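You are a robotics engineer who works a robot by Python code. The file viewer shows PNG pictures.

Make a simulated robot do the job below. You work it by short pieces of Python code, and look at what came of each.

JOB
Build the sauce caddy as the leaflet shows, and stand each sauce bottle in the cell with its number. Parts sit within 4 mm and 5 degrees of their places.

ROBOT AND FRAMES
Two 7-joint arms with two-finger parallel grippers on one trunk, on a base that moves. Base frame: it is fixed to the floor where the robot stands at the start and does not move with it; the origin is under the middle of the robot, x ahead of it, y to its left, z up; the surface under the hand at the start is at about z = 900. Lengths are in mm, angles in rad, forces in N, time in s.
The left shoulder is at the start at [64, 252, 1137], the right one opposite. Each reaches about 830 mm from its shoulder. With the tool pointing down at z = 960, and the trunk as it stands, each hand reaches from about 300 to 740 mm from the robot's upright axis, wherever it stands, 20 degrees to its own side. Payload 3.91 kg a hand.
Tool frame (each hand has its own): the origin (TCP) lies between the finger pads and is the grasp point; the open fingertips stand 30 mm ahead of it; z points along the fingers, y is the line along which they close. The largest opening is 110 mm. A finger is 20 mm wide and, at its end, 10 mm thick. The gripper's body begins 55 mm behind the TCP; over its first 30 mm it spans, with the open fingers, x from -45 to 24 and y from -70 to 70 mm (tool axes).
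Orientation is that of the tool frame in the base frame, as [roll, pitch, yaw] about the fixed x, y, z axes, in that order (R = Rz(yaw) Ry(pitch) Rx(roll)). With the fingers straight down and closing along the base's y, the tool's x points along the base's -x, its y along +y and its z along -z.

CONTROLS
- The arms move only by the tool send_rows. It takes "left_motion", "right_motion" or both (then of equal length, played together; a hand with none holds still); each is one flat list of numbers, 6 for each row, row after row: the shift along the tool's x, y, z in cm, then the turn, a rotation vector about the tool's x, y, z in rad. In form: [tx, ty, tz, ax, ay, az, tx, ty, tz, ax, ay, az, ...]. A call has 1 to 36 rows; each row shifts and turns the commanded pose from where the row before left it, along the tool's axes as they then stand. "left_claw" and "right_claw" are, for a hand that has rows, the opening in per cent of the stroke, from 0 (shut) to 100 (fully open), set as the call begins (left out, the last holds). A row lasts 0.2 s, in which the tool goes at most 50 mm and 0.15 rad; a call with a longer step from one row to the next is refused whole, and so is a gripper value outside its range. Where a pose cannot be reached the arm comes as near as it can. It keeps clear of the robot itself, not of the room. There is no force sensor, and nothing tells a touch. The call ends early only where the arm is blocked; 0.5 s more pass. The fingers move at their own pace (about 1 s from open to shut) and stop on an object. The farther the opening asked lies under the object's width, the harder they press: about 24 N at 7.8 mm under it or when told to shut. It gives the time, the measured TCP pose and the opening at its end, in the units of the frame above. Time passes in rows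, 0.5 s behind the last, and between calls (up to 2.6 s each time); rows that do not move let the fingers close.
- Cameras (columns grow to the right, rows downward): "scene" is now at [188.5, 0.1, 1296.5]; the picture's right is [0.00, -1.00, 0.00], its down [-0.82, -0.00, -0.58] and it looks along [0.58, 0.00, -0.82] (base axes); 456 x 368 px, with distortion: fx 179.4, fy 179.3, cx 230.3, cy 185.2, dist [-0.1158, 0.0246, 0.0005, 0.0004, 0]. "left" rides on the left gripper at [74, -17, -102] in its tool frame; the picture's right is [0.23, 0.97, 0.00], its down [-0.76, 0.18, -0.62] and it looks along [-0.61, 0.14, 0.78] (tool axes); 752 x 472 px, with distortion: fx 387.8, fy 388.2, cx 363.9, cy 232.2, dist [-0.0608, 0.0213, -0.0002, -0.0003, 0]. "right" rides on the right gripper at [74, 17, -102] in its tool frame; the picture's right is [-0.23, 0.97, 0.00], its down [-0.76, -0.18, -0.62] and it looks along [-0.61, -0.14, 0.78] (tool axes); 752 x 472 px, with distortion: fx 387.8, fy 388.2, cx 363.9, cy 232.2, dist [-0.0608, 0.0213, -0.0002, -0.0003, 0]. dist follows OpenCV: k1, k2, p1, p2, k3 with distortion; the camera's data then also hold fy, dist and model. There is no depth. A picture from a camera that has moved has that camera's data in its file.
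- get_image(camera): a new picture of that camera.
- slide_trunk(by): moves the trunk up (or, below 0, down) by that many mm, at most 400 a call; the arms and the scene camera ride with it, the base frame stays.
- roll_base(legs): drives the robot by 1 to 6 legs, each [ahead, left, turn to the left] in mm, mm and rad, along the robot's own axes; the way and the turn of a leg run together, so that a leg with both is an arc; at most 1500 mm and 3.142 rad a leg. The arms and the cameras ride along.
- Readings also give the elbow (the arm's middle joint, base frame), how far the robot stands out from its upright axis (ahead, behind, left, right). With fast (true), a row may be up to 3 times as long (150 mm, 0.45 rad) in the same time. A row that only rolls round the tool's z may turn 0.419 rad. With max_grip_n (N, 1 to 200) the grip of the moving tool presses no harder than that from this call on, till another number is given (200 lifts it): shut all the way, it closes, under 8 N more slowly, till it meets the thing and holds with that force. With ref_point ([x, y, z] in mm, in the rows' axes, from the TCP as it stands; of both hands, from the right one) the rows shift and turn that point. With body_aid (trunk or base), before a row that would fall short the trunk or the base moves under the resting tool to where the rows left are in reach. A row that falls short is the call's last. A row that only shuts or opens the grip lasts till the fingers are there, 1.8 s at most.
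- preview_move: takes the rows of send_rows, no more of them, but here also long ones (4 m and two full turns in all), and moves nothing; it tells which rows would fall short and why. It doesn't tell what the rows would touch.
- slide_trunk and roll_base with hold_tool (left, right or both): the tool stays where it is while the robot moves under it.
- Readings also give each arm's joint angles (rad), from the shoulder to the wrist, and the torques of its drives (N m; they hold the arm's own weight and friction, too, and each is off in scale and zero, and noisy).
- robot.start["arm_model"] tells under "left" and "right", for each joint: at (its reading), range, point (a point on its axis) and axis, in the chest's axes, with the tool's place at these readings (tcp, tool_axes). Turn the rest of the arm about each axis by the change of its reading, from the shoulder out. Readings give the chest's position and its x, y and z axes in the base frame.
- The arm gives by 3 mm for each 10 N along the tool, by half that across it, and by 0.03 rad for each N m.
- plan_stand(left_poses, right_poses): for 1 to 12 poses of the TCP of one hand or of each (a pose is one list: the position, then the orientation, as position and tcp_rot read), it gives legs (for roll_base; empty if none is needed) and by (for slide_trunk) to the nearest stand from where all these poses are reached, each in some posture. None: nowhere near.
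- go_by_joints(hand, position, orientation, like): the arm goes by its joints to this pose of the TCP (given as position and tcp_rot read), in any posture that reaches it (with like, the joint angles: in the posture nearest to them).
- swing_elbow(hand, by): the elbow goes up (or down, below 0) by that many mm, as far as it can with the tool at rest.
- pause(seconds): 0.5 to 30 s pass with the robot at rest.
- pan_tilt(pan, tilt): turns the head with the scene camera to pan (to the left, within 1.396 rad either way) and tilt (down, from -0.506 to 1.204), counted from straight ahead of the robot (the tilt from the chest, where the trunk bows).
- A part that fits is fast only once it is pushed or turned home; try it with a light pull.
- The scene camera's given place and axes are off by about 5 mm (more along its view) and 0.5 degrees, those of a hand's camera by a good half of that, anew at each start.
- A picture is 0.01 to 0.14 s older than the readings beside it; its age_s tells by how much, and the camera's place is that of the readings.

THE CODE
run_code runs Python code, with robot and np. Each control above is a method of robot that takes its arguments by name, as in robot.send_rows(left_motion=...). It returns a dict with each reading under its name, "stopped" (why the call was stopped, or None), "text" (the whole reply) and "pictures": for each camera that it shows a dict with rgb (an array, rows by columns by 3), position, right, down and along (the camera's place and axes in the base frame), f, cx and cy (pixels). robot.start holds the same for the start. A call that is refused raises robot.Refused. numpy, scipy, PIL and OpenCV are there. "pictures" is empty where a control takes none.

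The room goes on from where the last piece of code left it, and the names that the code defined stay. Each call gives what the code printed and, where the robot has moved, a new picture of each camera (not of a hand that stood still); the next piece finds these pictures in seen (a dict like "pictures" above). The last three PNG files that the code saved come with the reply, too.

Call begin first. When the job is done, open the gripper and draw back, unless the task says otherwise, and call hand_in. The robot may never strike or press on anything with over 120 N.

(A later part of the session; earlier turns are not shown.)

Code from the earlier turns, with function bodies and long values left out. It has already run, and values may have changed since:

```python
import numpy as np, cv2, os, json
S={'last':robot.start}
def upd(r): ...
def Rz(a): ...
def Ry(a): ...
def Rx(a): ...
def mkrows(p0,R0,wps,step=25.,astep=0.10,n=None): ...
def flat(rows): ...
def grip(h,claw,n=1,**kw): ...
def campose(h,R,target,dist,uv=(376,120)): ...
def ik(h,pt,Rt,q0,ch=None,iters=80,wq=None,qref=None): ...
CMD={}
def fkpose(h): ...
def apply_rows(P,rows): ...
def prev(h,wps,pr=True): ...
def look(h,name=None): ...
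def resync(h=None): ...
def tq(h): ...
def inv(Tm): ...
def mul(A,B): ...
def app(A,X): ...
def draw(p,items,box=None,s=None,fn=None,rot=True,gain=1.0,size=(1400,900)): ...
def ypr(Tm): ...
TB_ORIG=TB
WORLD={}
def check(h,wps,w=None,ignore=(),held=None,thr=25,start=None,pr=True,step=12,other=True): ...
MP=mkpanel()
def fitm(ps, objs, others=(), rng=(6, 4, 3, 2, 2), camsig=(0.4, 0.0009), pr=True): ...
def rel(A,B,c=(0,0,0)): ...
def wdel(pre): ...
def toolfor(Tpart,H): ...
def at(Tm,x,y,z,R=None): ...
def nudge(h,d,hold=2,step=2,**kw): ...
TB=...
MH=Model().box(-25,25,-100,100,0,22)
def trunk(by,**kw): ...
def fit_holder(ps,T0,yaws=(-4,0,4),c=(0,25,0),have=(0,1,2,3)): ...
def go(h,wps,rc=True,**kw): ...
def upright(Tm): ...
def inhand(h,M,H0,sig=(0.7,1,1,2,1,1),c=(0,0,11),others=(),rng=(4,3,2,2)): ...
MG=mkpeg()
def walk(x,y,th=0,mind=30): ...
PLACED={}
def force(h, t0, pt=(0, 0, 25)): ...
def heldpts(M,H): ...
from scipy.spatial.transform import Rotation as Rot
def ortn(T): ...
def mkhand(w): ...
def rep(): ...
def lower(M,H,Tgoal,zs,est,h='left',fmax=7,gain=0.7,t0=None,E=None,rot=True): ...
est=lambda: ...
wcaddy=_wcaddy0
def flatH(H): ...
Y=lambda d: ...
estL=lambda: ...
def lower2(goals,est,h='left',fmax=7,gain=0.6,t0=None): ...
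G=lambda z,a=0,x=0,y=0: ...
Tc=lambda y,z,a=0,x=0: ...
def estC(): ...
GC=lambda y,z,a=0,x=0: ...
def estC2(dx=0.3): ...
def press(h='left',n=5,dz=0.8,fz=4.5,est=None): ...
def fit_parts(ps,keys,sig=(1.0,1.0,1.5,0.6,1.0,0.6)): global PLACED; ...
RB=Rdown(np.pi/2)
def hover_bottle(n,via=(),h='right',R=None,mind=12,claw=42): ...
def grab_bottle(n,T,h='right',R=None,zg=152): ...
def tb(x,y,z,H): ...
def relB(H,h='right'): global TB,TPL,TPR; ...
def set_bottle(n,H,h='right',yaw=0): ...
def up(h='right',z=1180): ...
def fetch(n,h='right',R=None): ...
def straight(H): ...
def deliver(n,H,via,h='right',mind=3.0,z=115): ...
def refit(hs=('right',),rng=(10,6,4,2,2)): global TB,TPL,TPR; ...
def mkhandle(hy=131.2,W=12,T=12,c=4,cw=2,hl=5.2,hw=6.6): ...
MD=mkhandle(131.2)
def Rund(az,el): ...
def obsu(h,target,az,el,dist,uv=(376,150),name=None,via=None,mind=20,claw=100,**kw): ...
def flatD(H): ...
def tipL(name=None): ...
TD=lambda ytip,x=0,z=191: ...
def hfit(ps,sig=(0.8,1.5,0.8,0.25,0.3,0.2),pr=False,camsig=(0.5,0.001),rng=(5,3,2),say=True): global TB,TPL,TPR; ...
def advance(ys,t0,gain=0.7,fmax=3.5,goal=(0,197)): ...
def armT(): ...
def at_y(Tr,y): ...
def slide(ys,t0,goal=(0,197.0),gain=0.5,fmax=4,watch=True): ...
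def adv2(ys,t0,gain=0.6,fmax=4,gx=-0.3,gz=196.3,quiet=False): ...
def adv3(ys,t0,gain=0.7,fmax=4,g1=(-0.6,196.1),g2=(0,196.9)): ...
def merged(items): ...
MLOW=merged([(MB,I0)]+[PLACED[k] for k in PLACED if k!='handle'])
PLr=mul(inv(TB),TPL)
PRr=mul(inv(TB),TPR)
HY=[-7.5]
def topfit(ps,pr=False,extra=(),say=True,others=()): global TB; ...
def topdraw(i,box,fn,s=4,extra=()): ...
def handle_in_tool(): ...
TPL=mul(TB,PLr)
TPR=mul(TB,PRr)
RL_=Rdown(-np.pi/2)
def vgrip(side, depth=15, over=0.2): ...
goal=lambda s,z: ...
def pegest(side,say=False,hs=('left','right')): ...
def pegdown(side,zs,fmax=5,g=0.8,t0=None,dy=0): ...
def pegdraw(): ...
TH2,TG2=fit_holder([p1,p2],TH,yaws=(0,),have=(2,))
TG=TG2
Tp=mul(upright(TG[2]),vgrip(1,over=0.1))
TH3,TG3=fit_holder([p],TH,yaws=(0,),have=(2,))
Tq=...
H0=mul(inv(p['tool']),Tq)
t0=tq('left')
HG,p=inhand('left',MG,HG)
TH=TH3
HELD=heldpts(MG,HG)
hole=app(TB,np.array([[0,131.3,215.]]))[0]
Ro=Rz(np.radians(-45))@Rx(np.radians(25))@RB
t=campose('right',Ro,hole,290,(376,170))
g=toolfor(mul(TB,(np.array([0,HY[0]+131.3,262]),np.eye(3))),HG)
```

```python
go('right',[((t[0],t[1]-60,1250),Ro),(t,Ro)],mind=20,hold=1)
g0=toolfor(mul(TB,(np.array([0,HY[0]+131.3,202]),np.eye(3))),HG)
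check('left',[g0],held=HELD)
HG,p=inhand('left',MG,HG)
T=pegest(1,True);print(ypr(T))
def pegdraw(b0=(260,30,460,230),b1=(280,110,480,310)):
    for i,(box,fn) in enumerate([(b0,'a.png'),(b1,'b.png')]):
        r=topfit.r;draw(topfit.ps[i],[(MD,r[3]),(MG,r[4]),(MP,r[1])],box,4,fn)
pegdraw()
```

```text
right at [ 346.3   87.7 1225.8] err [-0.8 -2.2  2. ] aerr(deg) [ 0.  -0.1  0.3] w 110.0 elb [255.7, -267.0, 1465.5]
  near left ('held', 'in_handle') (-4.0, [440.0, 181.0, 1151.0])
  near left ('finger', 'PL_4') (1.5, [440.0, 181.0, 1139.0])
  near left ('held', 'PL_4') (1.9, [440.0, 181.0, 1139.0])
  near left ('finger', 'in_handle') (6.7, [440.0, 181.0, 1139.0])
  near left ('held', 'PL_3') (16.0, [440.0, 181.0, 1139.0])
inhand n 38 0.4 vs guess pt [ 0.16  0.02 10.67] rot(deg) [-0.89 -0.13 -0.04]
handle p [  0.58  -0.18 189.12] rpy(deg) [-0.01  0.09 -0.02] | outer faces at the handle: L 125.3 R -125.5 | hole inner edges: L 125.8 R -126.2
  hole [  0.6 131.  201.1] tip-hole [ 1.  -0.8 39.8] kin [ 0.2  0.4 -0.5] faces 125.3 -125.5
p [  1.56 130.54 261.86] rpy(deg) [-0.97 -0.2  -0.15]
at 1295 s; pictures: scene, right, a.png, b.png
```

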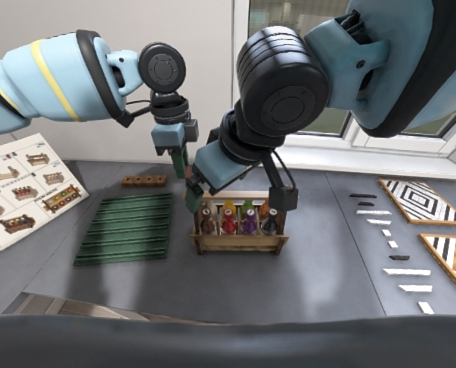

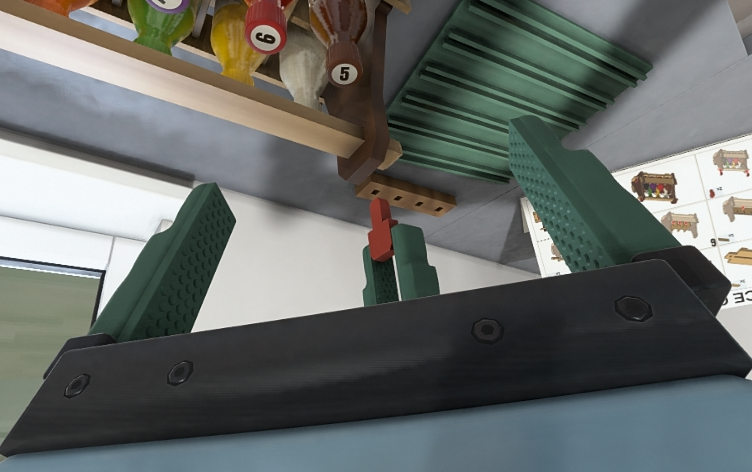

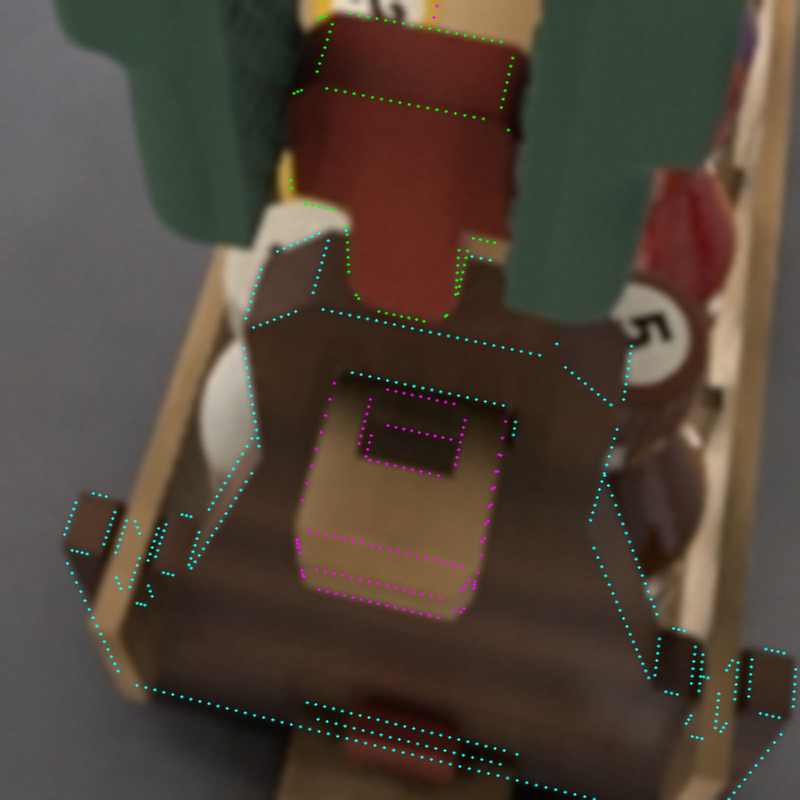

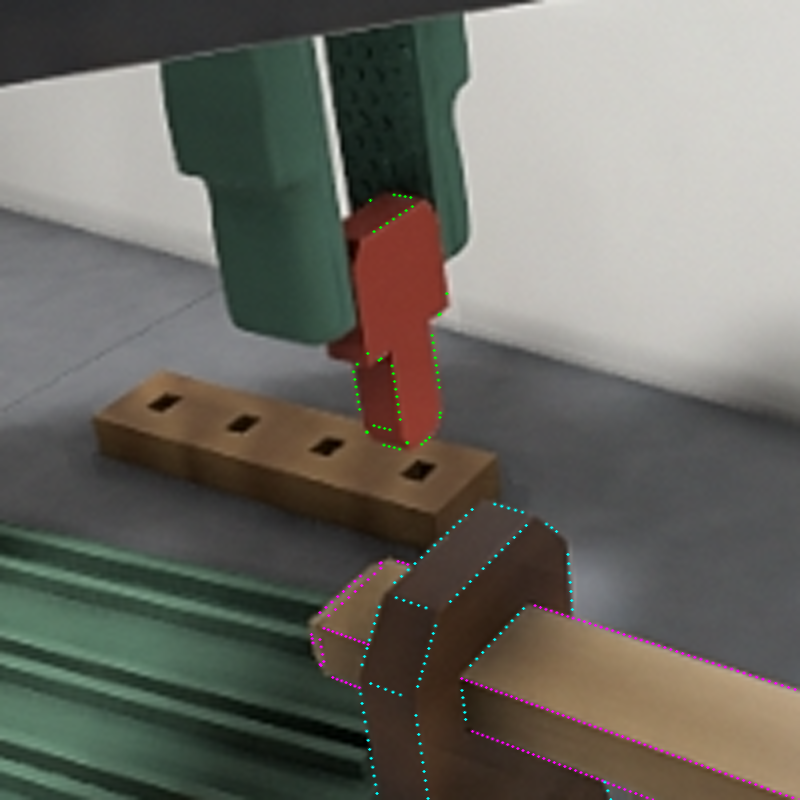

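```python
T=pegdown(1,[26,21,13,4],g=0.5,dy=1.2);pegdraw()
```

```text
hole [  0.8 131.3 200.9] tip-hole [ 0.2 -0.1 25.8] kin [-0.4 -0.1 -0.8] faces 125.3 -125.7
26 p [  0.97 131.63 247.71] rpy(deg) [-1.06 -0.08 -0.22] F [-0.1 -0.2 -0.7]
  hole [  0.7 131.3 201. ] tip-hole [-0.7  0.6 20.9] kin [-0.  -0.1 -0.5] faces 125.2 -125.3
21 p [ -0.07 132.29 242.83] rpy(deg) [-0.99 -0.22 -0.2 ] F [ 0.2  0.2 -0.6]
  hole [  0.6 131.4 201. ] tip-hole [-0.3  0.4 13. ] kin [-0.1  0.3 -0.7] faces 125.2 -125.8
13 p [  0.31 132.1  234.98] rpy(deg) [-0.98 -0.14 -0.11] F [ 0.2 -0.  -0.1]
  hole [  0.6 131.4 200.9] tip-hole [-0.8  0.9  4.3] kin [ 0.   0.7 -1.2] faces 125.2 -125.6
4 p [ -0.23 132.67 226.2 ] rpy(deg) [-0.94 -0.11 -0.11] F [-0.  -0.1 -0.1]
at 1300 s; pictures: scene, left, a.png, b.png
```

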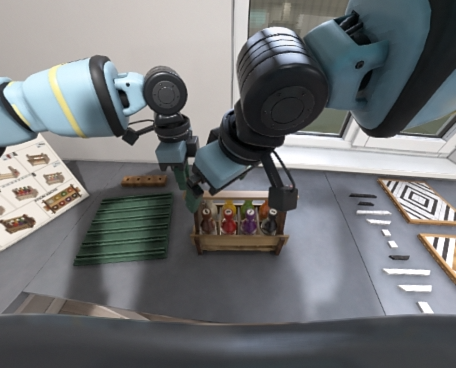

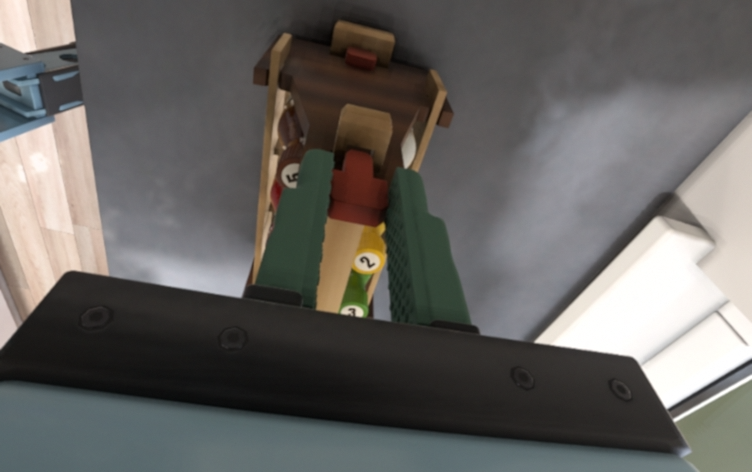

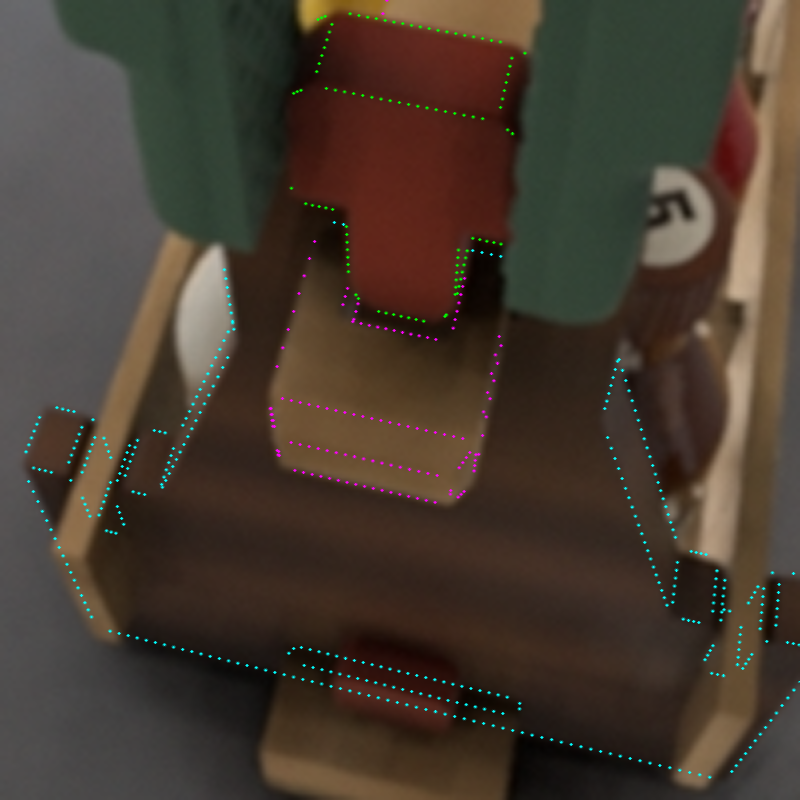

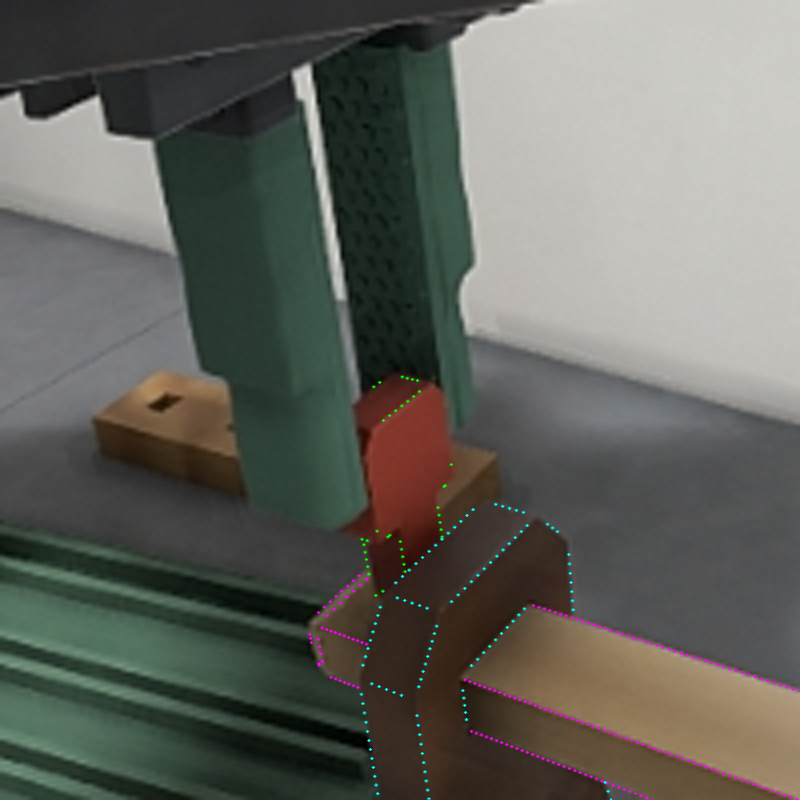

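```python
T=pegdown(1,[1,-2,-5,-8,-11,-14,-18],g=0.4,dy=0.3,fmax=4);pegdraw()
```

```text
hole [  0.6 131.6 201. ] tip-hole [-0.7 -0.2  0.3] kin [-0.1  0.3 -1. ] faces 125.2 -125.5
1 p [ -0.18 131.81 222.28] rpy(deg) [-0.95 -0.13 -0.07] F [ 0.2  0.2 -0.4]
  hole [  0.6 132.1 200.9] tip-hole [ 0.1  0.3 -1.8] kin [-0.1  0.4 -1.1] faces 125.7 -125.4
-2 p [  0.71 132.71 220.1 ] rpy(deg) [-0.95 -0.11 -0.18] F [ 0.3 -0.1 -0.4]
  hole [  0.6 132.1 200.9] tip-hole [ 0.6  0.2 -4.1] kin [ 0.1  0.3 -0.9] faces 125.7 -125.3
-5 p [  1.15 132.69 217.81] rpy(deg) [-0.97 -0.14 -0.14] F [ 0.3 -0.2 -0.3]
  hole [  0.6 132.2 201. ] tip-hole [ 0.4 -0.6 -8.3] kin [ 0.4  0.7 -1.8] faces 125.8 -125.7
-8 p [  1.   131.94 213.71] rpy(deg) [-0.91 -0.14 -0.06] F [ 0.1 -0.2 -0.3]
  hole [  0.4 133.2 201.2] tip-hole [  0.4  -0.  -11.3] kin [ 0.2  0.2 -1.1] faces 126.4 -125.2
-11 p [  0.75 133.5  210.91] rpy(deg) [-0.94 -0.08 -0.11] F [ 0.  -0.2  0.4]
  hole [  0.5 132.5 201. ] tip-hole [  0.4  -0.5 -13.8] kin [ 0.4  0.9 -1.3] faces 125.8 -125.6
-14 p [  0.91 132.32 208.12] rpy(deg) [-0.88 -0.13 -0.14] F [ 0.   0.2 -0.2]
  hole [  0.5 133.1 201.1] tip-hole [  0.4  -0.4 -19.3] kin [-0.2  0.2 -0.4] faces 125.9 -125.7
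-18 p [  0.87 132.95 202.82] rpy(deg) [-0.79 -0.11 -0.28] F [0.2 0.1 0. ]
at 1306 s; pictures: scene, left, a.png, b.png
```

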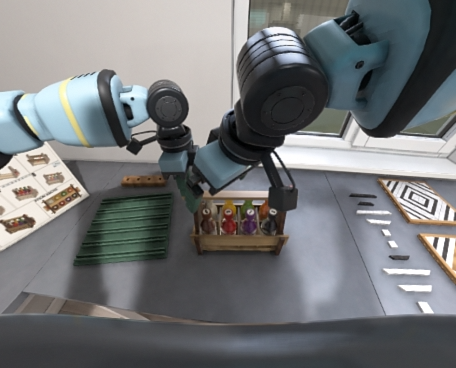

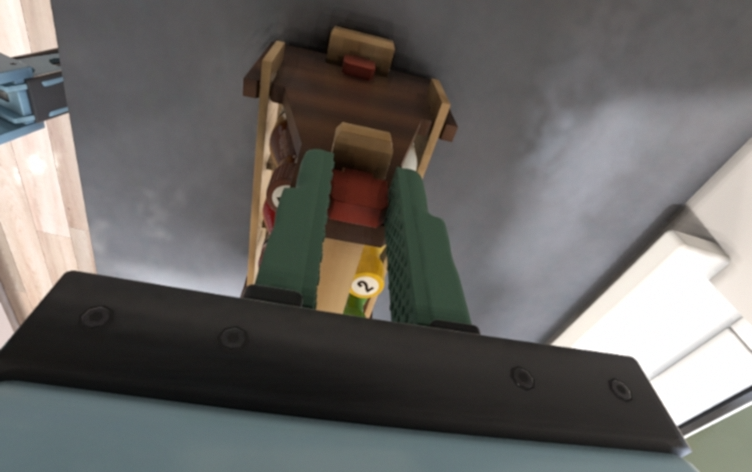

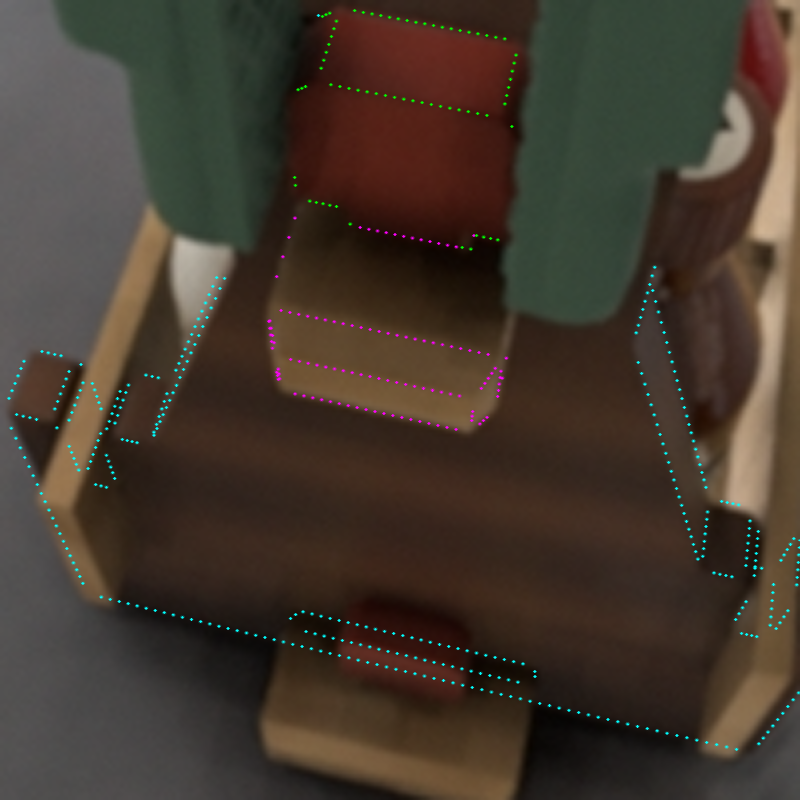

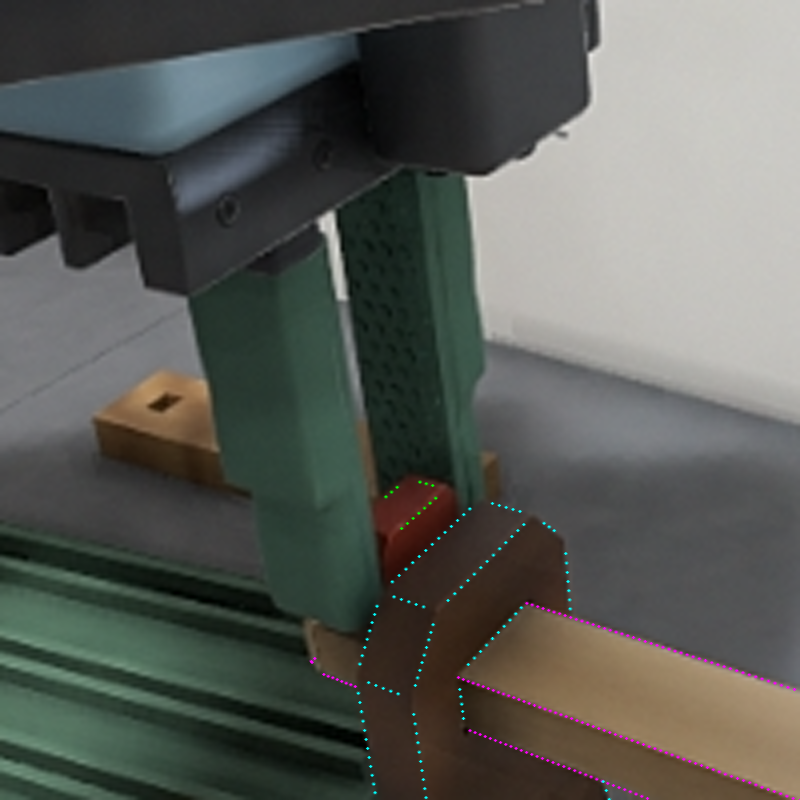

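```python
t0=tq('left')
for i in range(3):
    e=pegest.hc[1]-131.2
    if abs(e)<0.4: break
    nudge('left',[-0.2,-0.7*e,0]);T=pegest(1);print(ypr(T),force('left',t0))
F=press('left',n=8,dz=0.7,fz=4,est=lambda:pegest(1));pegdraw()
```

```text
hole [  0.4 132.7 201.1] tip-hole [ -0.5  -1.3 -18.9] kin [ 0.3  0.7 -1. ] faces 126.0 -125.4
p [ -0.12 131.72 203.2 ] rpy(deg) [-0.83 -0.15 -0.16] [ 0.1  0.  -0.6]
  hole [  0.4 132.1 201.2] tip-hole [ -0.2  -1.5 -19.2] kin [ 0.3  0.5 -0.4] faces 124.8 -125.5
p [  0.08 130.94 202.97] rpy(deg) [-0.86 -0.19 -0.17] [-0.2  0.2  0.1]
  hole [  0.5 130.9 201.1] tip-hole [ -0.6  -1.3 -19.3] kin [-0.1  0.4 -1.3] faces 123.9 -125.4
p [ -0.14 129.83 202.77] rpy(deg) [-0.81 -0.06 -0.28] [-0.2  0.2  0.1]
  hole [ -0.4 130.8 201.1] tip-hole [ -0.7  -1.2 -20.2] kin [ 0.1  0.4 -0.7] faces 123.8 -125.5
0.7 F [ 0.4 -0.3 -0.3] p [ -1.19 129.87 201.9 ] rpy(deg) [-0.85 -0.18 -0.18]
  hole [ -0.3 130.8 201.1] tip-hole [ -0.7  -1.2 -20.2] kin [ 0.   0.4 -0.7] faces 124.0 -125.5
1.4 F [ 0.2 -0.2 -0.5] p [ -1.13 129.88 201.93] rpy(deg) [-0.84 -0.18 -0.18]
  hole [ -0.3 130.5 201.1] tip-hole [  0.4  -1.1 -20. ] kin [ 0.1  0.7 -1.3] faces 124.1 -125.6
2.1 F [ 0.  -0.  -0.2] p [  0.01 129.79 202.09] rpy(deg) [-0.9  -0.11 -0.14]
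  hole [ -0.4 130.8 201.2] tip-hole [  0.2  -1.1 -21.4] kin [-0.   0.9 -1.2] faces 124.0 -125.4
2.8 F [ 0.3 -0.2 -0.3] p [ -0.25 130.01 200.79] rpy(deg) [-0.81 -0.04 -0.17]
  hole [ -0.4 130.6 201.1] tip-hole [  0.3  -1.  -21.4] kin [ 0.3  0.9 -0.9] faces 124.1 -125.5
3.5 F [ 0.7 -0.2  1.1] p [ -0.21 129.9  200.73] rpy(deg) [-0.82 -0.2  -0.18]
  hole [ -0.4 130.6 201.1] tip-hole [  0.1  -1.  -21.2] kin [-1.   0.5 -0.4] faces 124.3 -125.3
4.2 F [ 0.4 -0.   2.2] p [ -0.34 129.96 200.86] rpy(deg) [-0.85 -0.12 -0.12]
  hole [ -0.5 130.6 201.1] tip-hole [  0.2  -1.1 -21.3] kin [-1.2  0.3 -0.1] faces 124.2 -125.4
4.9 F [ 0.5 -0.1  4. ] p [ -0.36 129.86 200.76] rpy(deg) [-0.89 -0.15 -0.19]
at 1313 s; pictures: scene, left, a.png, b.png
```

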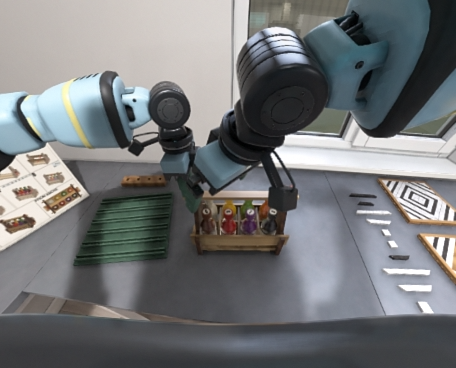

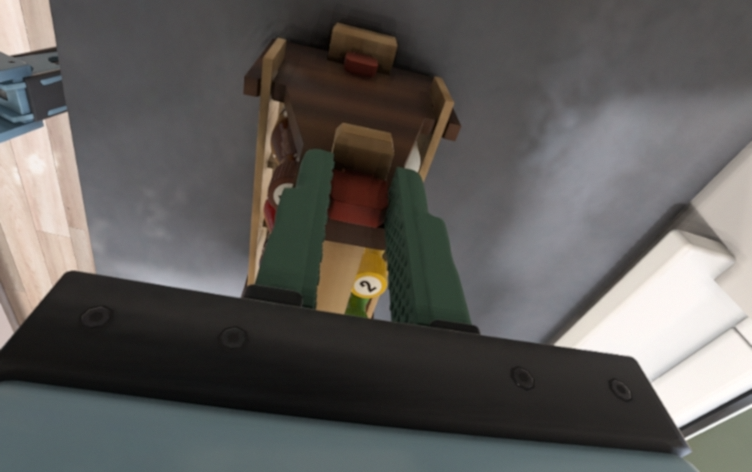

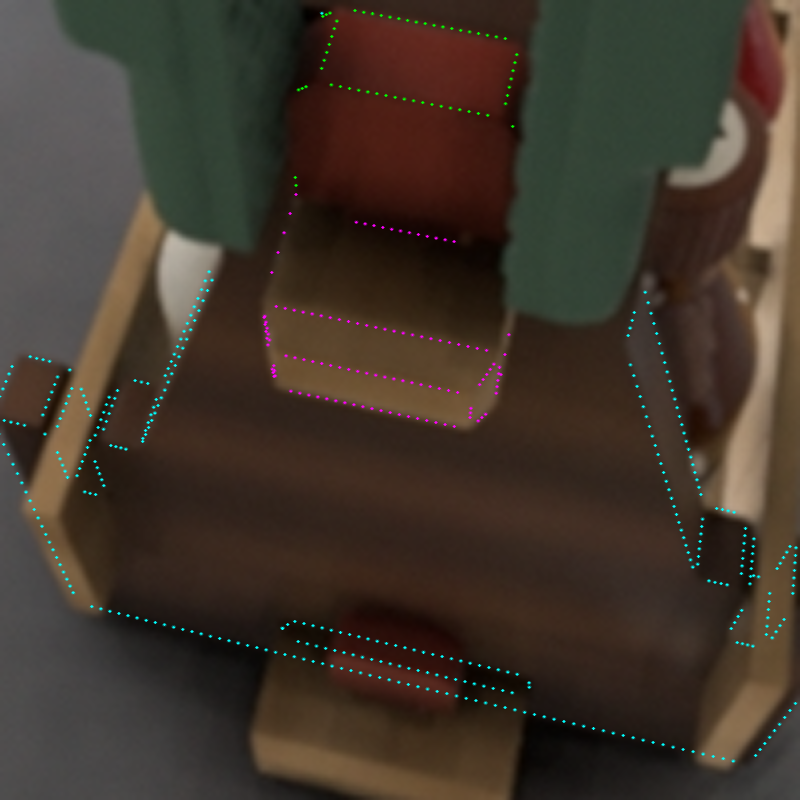

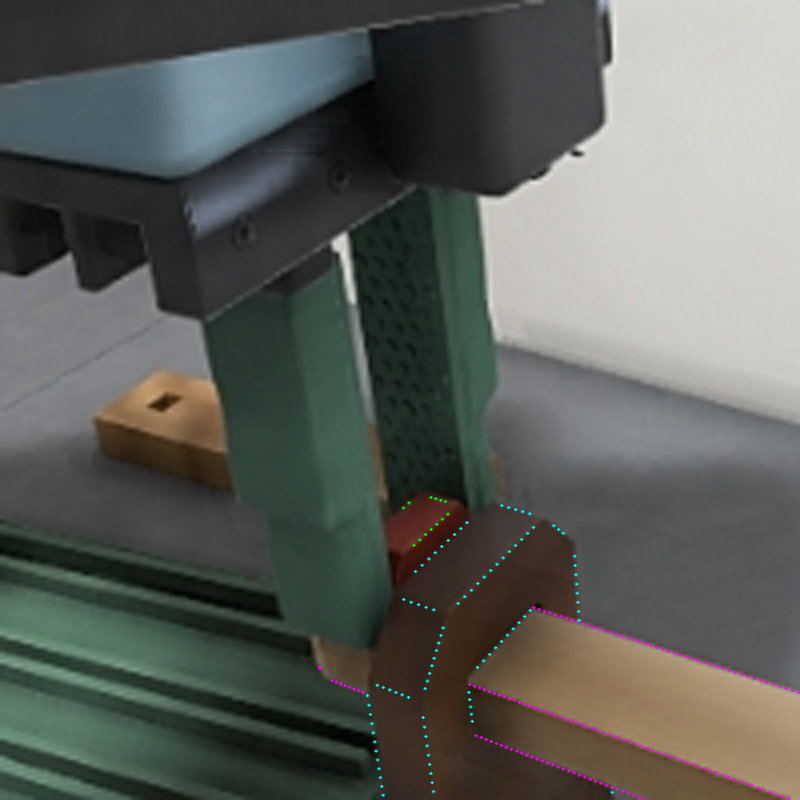

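```python
nudge('left',[0,0.8,1.0]);T=pegest(1);print(ypr(T))
grip('left',32,3)
nudge('left',[0,2.5,3]);nudge('left',[0,3,50],step=8)
ps=[look('left'),look('right')]
r=topfit(ps,extra=[dict(M=MG,T=at(TB,0,131.3,201.3),sig=(1,1,1,1.5,1,2),c=(0,0,0))],others=[(mkhand(S['last']['left_width']),ortn(fkpose('left')))])
print('peg',ypr(mul(inv(TB),r[4])));pegdraw()
PLACED['pegTL']=(MG,mul(inv(TB),ortn(r[4])))
print(ypr(TB),ypr(TB_ORIG))
```

```text
hole [ -0.5 132.  201. ] tip-hole [ -0.3  -1.2 -21.3] kin [-1.1  0.4 -0.3] faces 125.6 -125.6
p [ -0.86 131.14 200.73] rpy(deg) [-0.87 -0.18 -0.14]
left w 35.4
handle p [  0.01   0.91 188.91] rpy(deg) [-0.03  0.09  0.19] | outer faces at the handle: L 125.4 R -125.7 | hole inner edges: L 126.9 R -125.1
peg p [ -0.32 131.43 200.66] rpy(deg) [ 0.05 -0.09  0.01]
p [439.65  44.85 901.8 ] rpy(deg) [-0.01  0.08 -0.21] p [651.1   72.54 899.35] rpy(deg) [ 0.   -0.   -4.67]
at 1318 s; pictures: scene, left, a.png, b.png
```

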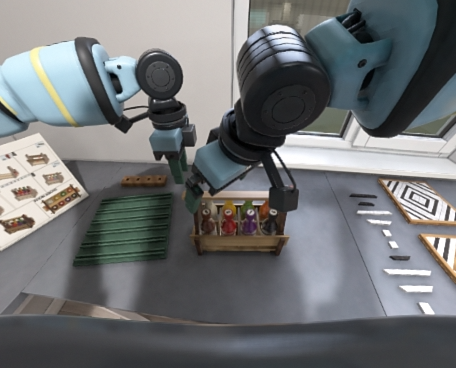

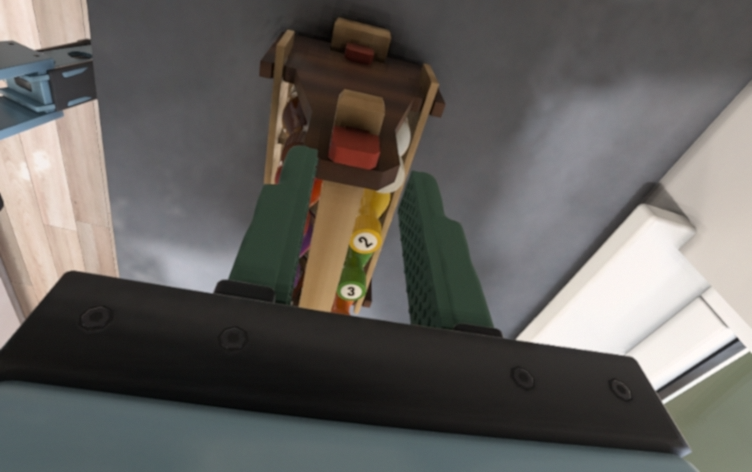

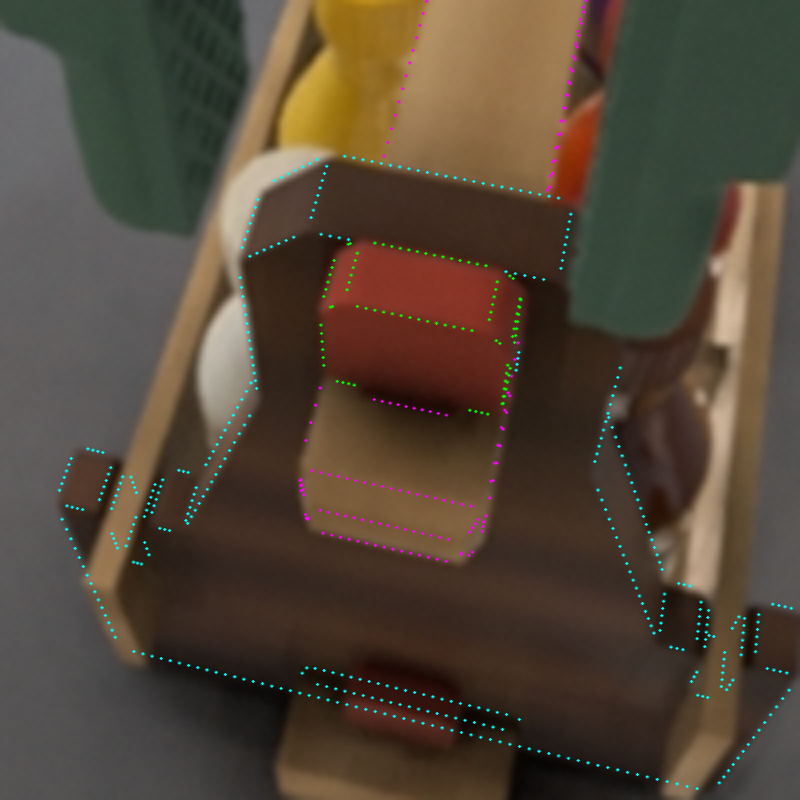

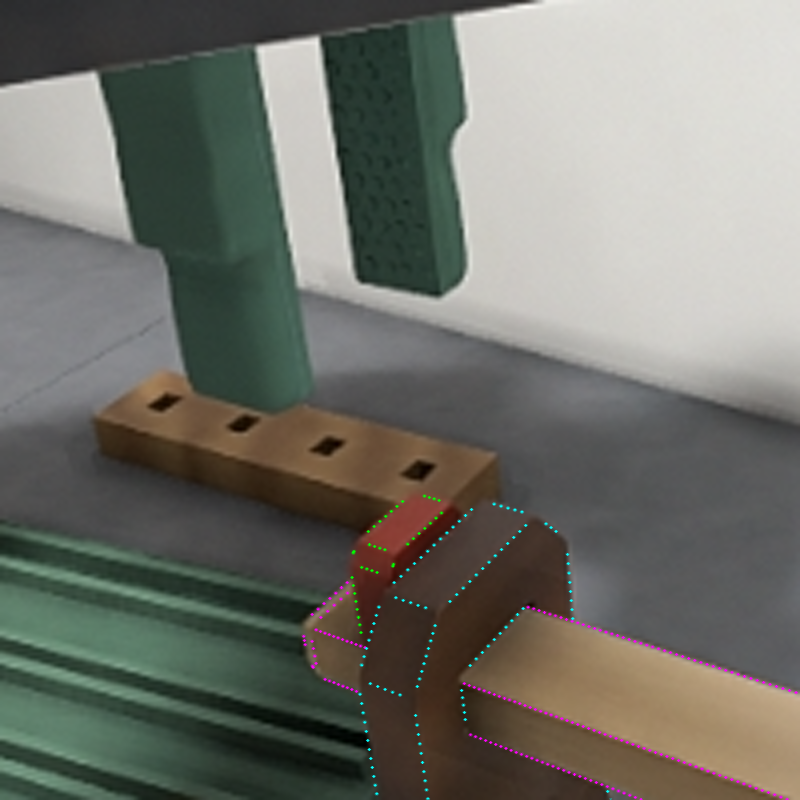

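```python
print({k:(np.round(v[1],1).tolist(),np.round(v[2],1).tolist()) for k,v in WORLD.items() if k.startswith(('base','PL','in_h','in_r','table','sill','rack'))})
go('right',[((400,-60,1260),Ro),((420,-190,1230),RB)],mind=20)
go('left',[((430,230,1230),RL_),((420,310,1230),RL_)],mind=20)
```

```text
{'table': ([520.0, 0.0, 880.0], [345.0, 1500.0, 20.0]), 'sill': ([815.0, -500.0, 965.0], [50.0, 620.0, 20.0]), 'rack': ([474.0, 441.0, 907.0], [152.0, 152.0, 8.0]), 'base_p': ([439.2, 44.7, 912.1], [61.0, 113.5, 12.0]), 'base_t': ([439.2, 44.7, 918.1], [25.0, 151.0, 6.0]), 'in_railF': ([497.6, 44.5, 969.5], [3.0, 139.5, 25.0]), 'in_railN': ([381.0, 45.0, 969.7], [3.0, 139.5, 25.0]), 'in_handle': ([439.5, 44.5, 1096.1], [12.0, 151.5, 6.0]), 'PL_0': ([439.5, 163.5, 946.1], [72.0, 6.0, 48.0]), 'PL_1': ([439.5, 163.5, 1006.1], [46.0, 6.0, 12.0]), 'PL_2': ([439.5, 163.4, 1030.6], [39.0, 6.0, 12.5]), 'PL_3': ([439.4, 163.4, 1054.1], [32.0, 6.0, 11.0]), 'PL_4': ([439.4, 163.4, 1092.6], [26.0, 6.0, 27.5])}
right at [ 418.4 -189.2 1230.5] err [-1.6  0.8  0.5] aerr(deg) [ 0.1 -0.  -0.2] w 110.0 elb [215.1, -415.3, 1386.6]
left at [ 418.4  311.3 1230.1] err [-1.6  1.3  0.1] aerr(deg) [-0.1 -0.2  0. ] w 35.4 elb [238.7, 551.8, 1355.1]
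at 1324 s; pictures: scene, right, left
```

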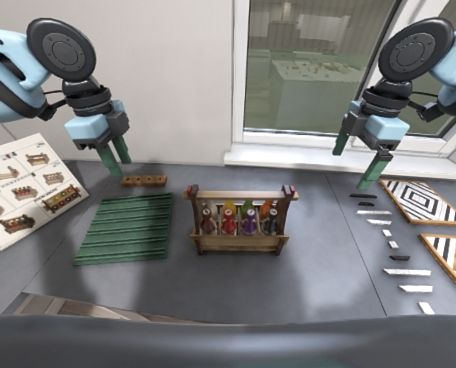

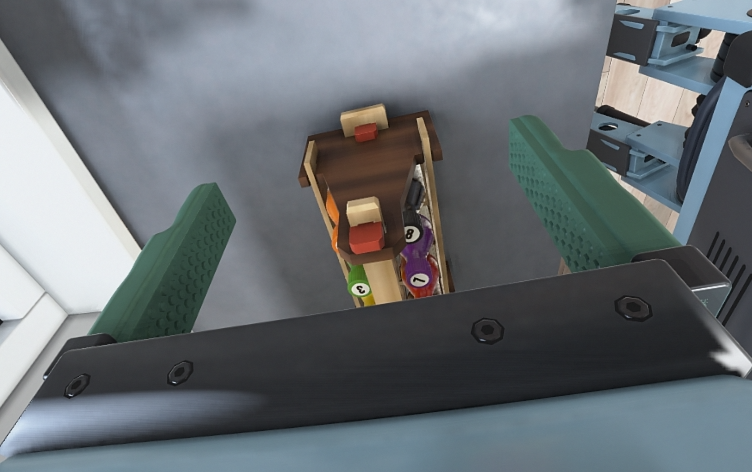

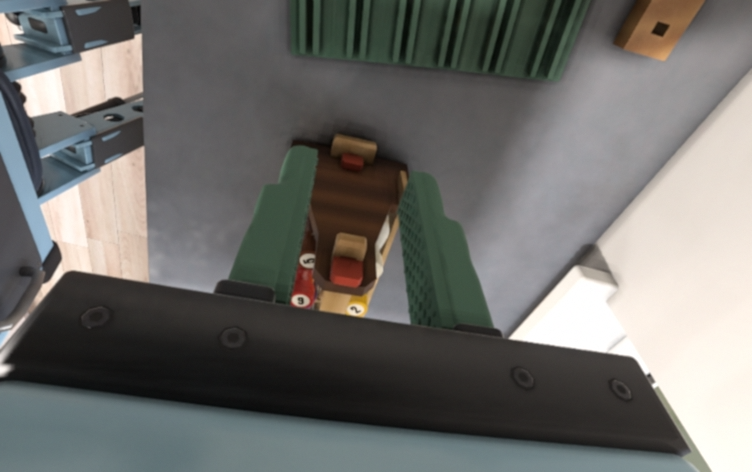

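```python
walk(-45,55,mind=25)
ps=refit(('right','left'));wcaddy()
def pushpose(h,Tc,gap=0,z=28,tilt=36,roll=15):
    s=1 if h=='left' else -1
    R=Rx(np.radians(-s*roll))@Ry(np.radians(-tilt))@(RL_ if s>0 else RB)
    k=np.array([0,10.*np.sign(R[0,1]),30.])   # front finger's outer tip edge
    P=np.array([-72-gap,s*119.7,z])-R@k
    return ortn(mul(upright(Tc),(P,R)))
TG_END=(np.array([652.,68,TB[0][2]]),Rz(np.radians(-4.0)))
for h in ('left','right'):
    a=pushpose(h,TB,15);b=pushpose(h,TG_END,0)
    s=1 if h=='left' else -1
    top=(np.array([345,a[0][1]+s*60,1150]),a[1])
    print(h,a[0].round(1),a[1][:,2].round(2),b[0].round(1))
    check(h,[top,(a[0]+[-10,s*20,60],a[1]),a],w=0)
    prev(h,[top,(a[0]+[-10,s*20,60],a[1]),a,b])
    q=S['last'][h+'_joint angles']
    for w in (top,a,b):
        q,e=ik(h,w[0],w[1],q);print(np.round(q,2),round(e,4))
```

```text
robot [-44.1, 54.8, 0.002] chest [-47.1, 54.2, 1253.3]
TB p [440.04  44.76 900.86] rpy(deg) [-0.01  0.08 -0.43] change [ 0.4 -0.1 -0.9] [238, 167] 0.4
left [328.3 170.1 946.6] [ 0.59 -0.21 -0.78] [563.2 199.  946.6]
  near left ('finger', 'PL_0') (13.7, [328.0, 170.0, 947.0])
  near left ('finger', 'table') (14.4, [328.0, 170.0, 947.0])
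every row is in reach
[ 2.08  1.   -1.74  2.47  1.14 -1.23  0.08] 0.0001
[ 1.6   0.7  -2.02  2.34  0.39 -1.23  0.47] 0.0
[ 1.77  0.51 -2.1   1.49  0.99 -0.56 -0.13] 0.0
right [326.4 -78.9 946.6] [ 0.59  0.2  -0.78] [545.8 -49.3 946.6]
  near right ('finger', 'PR_0') (13.7, [326.0, -79.0, 947.0])
  near right ('finger', 'table') (14.4, [326.0, -79.0, 947.0])
right hand would fall short: row 7, 8 (row 7: joint 4 at its end (1 is at the shoulder); short by 36.0 mm and 0.0 rad; another posture of the arm reaches the last pose; with body_aid the robot looks for a place from which the rows are in reach)
[ 2.3   1.04 -1.98  2.48  1.16 -1.11  0.09] 0.0002
[ 1.74  0.7  -2.19  2.37  0.36 -1.17  0.6 ] 0.0
[ 1.81  0.4  -2.16  1.55  0.85 -0.7   0.26] 0.0
at 1326 s; pictures: scene, right, left
```

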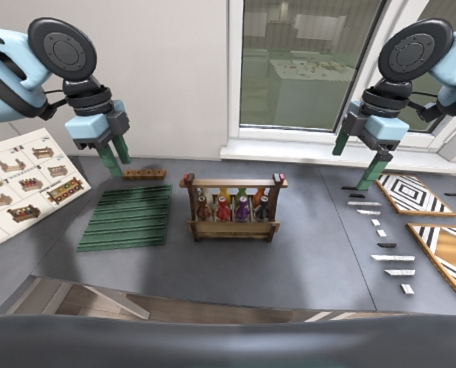

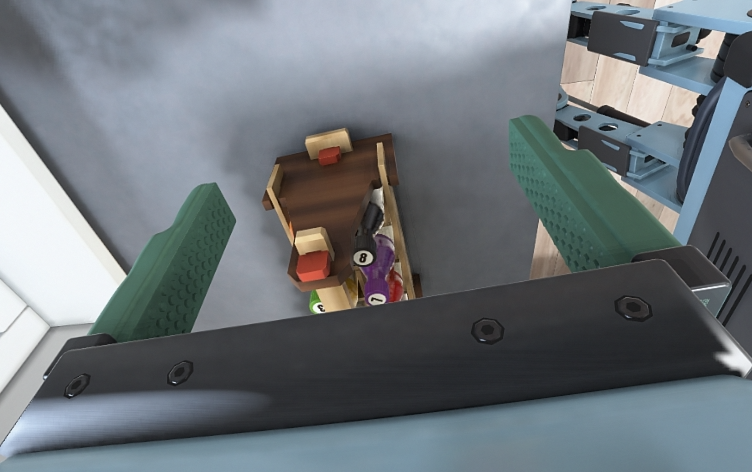

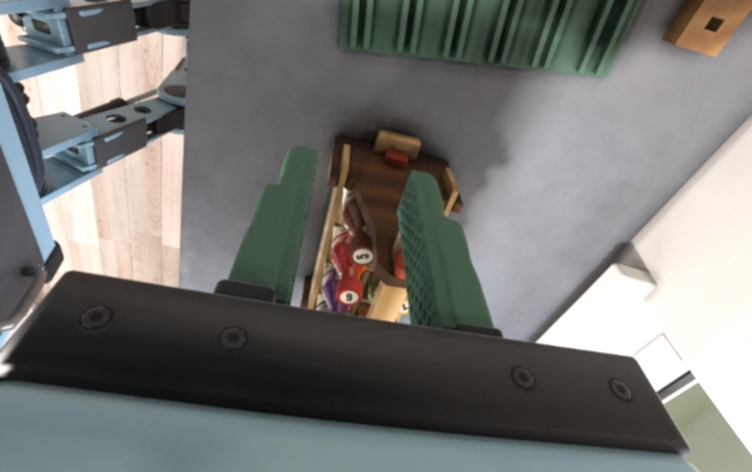

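```python
PW={}
for h in ('left','right'):
    a=pushpose(h,TB,15,tilt=28,roll=18);b=pushpose(h,TG_END,0,tilt=28,roll=18)
    s=1 if h=='left' else -1
    Rt=Rx(np.radians(-s*18))@Ry(np.radians(-10))@(RL_ if s>0 else RB)
    top=(np.array([345,a[0][1]+s*75,1120]),Rt)
    mid=(a[0]+[-5,s*25,60],a[1])
    PW[h]=[top,mid,a]
    print(h,a[0].round(1),a[1][:,2].round(2),b[0].round(1))
    check(h,[top,mid,a,pushpose(h,TB,0,tilt=28,roll=18)],w=0)
    prev(h,[top,mid,a,b])
    q=S['last'][h+'_joint angles']
    for w in (top,mid,a,b):
        q,e=ik(h,w[0],w[1],q);print(np.round(q,2),round(e,4))
```

```text
left [331.1 172.  949.6] [ 0.47 -0.28 -0.84] [566.1 200.7 949.6]
  near left ('finger', 'PL_0') (-1.3, [346.0, 172.0, 950.0])
  near left ('finger', 'base_p') (11.9, [346.0, 172.0, 950.0])
  near left ('finger', 'in_railN') (15.2, [346.0, 172.0, 950.0])
  near left ('finger', 'table') (16.4, [331.0, 172.0, 950.0])
  near left ('body', 'PL_1') (21.0, [346.0, 172.0, 950.0])
  near left ('body', 'PL_2') (22.8, [346.0, 172.0, 950.0])
every row is in reach
[ 1.98  1.02 -1.69  2.2   1.68 -1.21 -0.37] 0.0001
[ 1.73  0.89 -1.88  2.42  0.78 -1.1   0.24] 0.0
[ 1.59  0.77 -1.93  2.3   0.6  -1.08  0.32] 0.0
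[ 1.74  0.52 -2.02  1.39  1.41 -0.59 -0.55] 0.0002
right [329.2 -80.9 949.6] [ 0.47  0.27 -0.84] [548.5 -51.5 949.6]
  near right ('finger', 'PR_0') (-1.3, [344.0, -81.0, 950.0])
  near right ('finger', 'base_p') (11.9, [344.0, -81.0, 950.0])
  near right ('finger', 'in_railN') (15.2, [344.0, -81.0, 950.0])
  near right ('finger', 'table') (16.4, [329.0, -81.0, 950.0])
  near right ('body', 'PR_1') (20.5, [344.0, -81.0, 950.0])
  near right ('body', 'PR_2') (22.8, [344.0, -81.0, 950.0])
every row is in reach
[ 2.19  1.06 -1.93  2.2   1.75 -1.12 -0.44] 0.0001
[ 1.92  0.91 -2.1   2.44  0.76 -1.    0.32] 0.0002
[ 1.75  0.78 -2.12  2.33  0.56 -1.    0.43] 0.0
[ 1.82  0.42 -2.13  1.48  1.19 -0.61 -0.05] 0.0001
at 1326 s; pictures: scene
```

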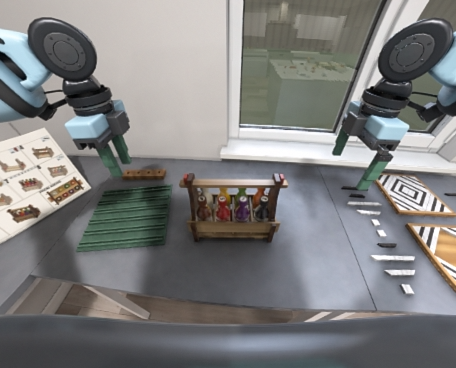

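```python
for h in ('left','right'):
    grip(h,0,2)
    go(h,PW[h][:2],mind=12,hold=1)
    go(h,PW[h][2:],mind=8,hold=2,step=12)
    print(S['last'][h+'_joint angles'])
ps=refit(('right','left'))
for h in ('left','right'):
    T=mul(inv(TB),ortn(fkpose(h)));print(h,'tip edge in caddy frame',app(T,np.array([[0,10.*np.sign(T[1][0,1]),30.]]))[0].round(1))
```

```text
left w 0.0
  near left ('finger', 'PL_0') (21.6, [326.0, 197.0, 1010.0])
left at [ 325.5  195.1 1009.9] err [-0.6 -1.9  0.3] aerr(deg) [ 0.2  0.  -0.2] w 0.0 elb [205.3, 548.4, 1232.1]
  near left ('finger', 'PL_0') (13.7, [331.0, 172.0, 950.0])
  near left ('finger', 'table') (16.4, [331.0, 172.0, 950.0])
left at [331.1 170.9 950.3] err [ 0.  -1.1  0.7] aerr(deg) [ 0.2  0.  -0.2] w 0.0 elb [220.8, 518.9, 1191.5]
[1.546, 0.778, -1.885, 2.299, 0.602, -1.1, 0.283]
right w 0.0
  near right ('finger', 'PR_0') (20.7, [324.0, -106.0, 1010.0])
right at [ 323.5 -103.8 1011.6] err [-0.7  2.1  2. ] aerr(deg) [-0.1 -0.  -0.2] w 0.0 elb [192.2, -446.2, 1264.7]
  near right ('finger', 'PR_0') (13.7, [329.0, -81.0, 950.0])
  near right ('finger', 'table') (16.4, [329.0, -81.0, 950.0])
right at [328.3 -78.2 949.9] err [-0.9  2.7  0.3] aerr(deg) [-0.2 -0.  -0.2] w 0.0 elb [224.7, -412.2, 1225.1]
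[1.689, 0.791, -2.061, 2.323, 0.569, -1.028, 0.4]
TB p [437.93  45.42 900.73] rpy(deg) [-0.01  0.08 -0.16] change [-2.1  0.7 -0.1] [289, 285] 0.53
left tip edge in caddy frame [-85.8 118.2  27.9]
right tip edge in caddy frame [ -86.8 -118.9   26.9]
at 1336 s; pictures: scene, right, left
```

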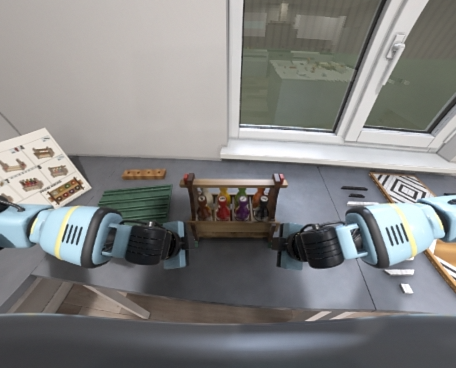

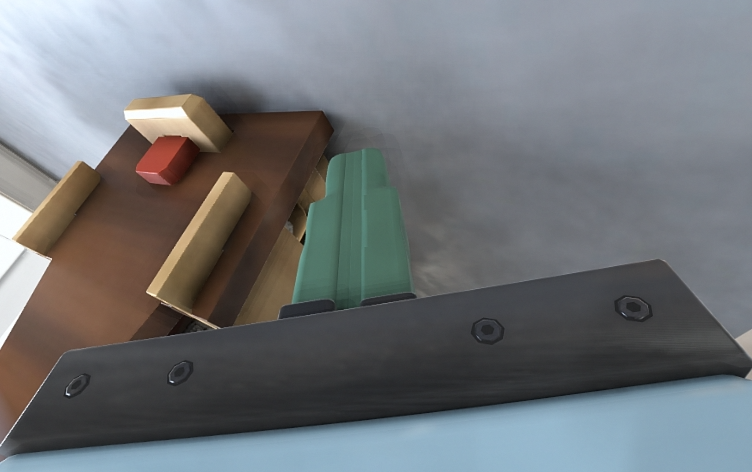

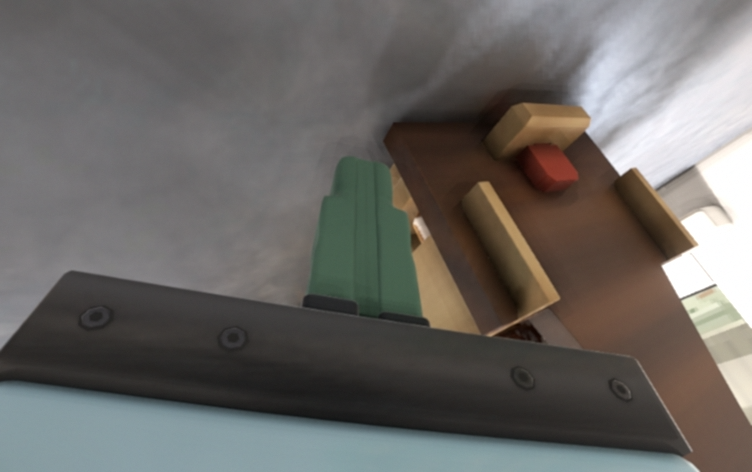

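```python
def both(goals,step=3.5,hold=2):
    n=int(np.ceil(max(np.linalg.norm(goals[h][0]-CMD[h][0]) for h in goals)/step));n=max(n,1)
    rows={}
    for h,g in goals.items():
        P0,R0=CMD[h];rv=Rot.from_matrix(g[1]@R0.T).as_rotvec();P=CMD[h];rr=[]
        for i in range(1,n+1):
            s=i/n;p=P0+(g[0]-P0)*s;R=Rot.from_rotvec(rv*s).as_matrix()@R0
            r=mkrows(P[0],P[1],[(p,R)],1000,1.0);assert len(r)==1
            rr+=r;P=apply_rows(P,r)
        rows[h]=rr+[np.zeros(6)]*hold
    assert n+hold<=36
    r=upd(robot.send_rows(**{h+'_motion':flat(rows[h]) for h in rows}))
    for h in rows: CMD[h]=apply_rows(CMD[h],rows[h])
    if r.get('stopped') or 'short' in r['text']:
        print(r['text']);resync();raise RuntimeError('stopped')
    return r
TB0=upright(TB);y0=np.arctan2(TB0[1][1,0],TB0[1][0,0])
def Tcs(s): return (TB0[0]+(TG_END[0]-TB0[0])*s*np.array([1,1,0]),Rz(y0+(np.radians(-4.0)-y0)*s))
PP=lambda h,T,gap=0:pushpose(h,T,gap,tilt=28,roll=18)
t0={h:tq(h) for h in ('left','right')}
both({h:PP(h,Tcs(0),3) for h in ('left','right')},step=4)
t0={h:tq(h) for h in ('left','right')}
def pushto(s,step=3):
    global TB,TPL,TPR
    both({h:PP(h,Tcs(s)) for h in ('left','right')},step=step)
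    TB=ortn((Tcs(s)[0]-[3,0,0],Tcs(s)[1]));TPL=mul(TB,PLr);TPR=mul(TB,PRr)
    ps=refit(('right','left'),rng=(16,10,6,3,2))
    for h in ('left','right'):
        T=mul(inv(TB),ortn(fkpose(h)));print(h,'tip edge',app(T,np.array([[0,10.*np.sign(T[1][0,1]),30.]]))[0].round(1),'F',force(h,t0[h]))
    return ps
ps=pushto(0.11,2)
for i in (0,1): draw(ps[i],[(MLOW,TB),(MP,TPL),(MP,TPR)],(0,0,752,472),1.3,'ab'[i]+'.png',rot=False)
```

```text
TB p [456.35  45.93 900.14] rpy(deg) [-0.   -0.   -0.82] change [-2.1 -2.  -0.6] [318, 299] 0.48
left tip edge [-70.  121.9  30.2] F [-5.7 -0.5  1.1]
right tip edge [ -70.6 -118.4   29.3] F [-3.9  0.8 -2.4]
at 1341 s; pictures: scene, right, left, a.png, b.png
```

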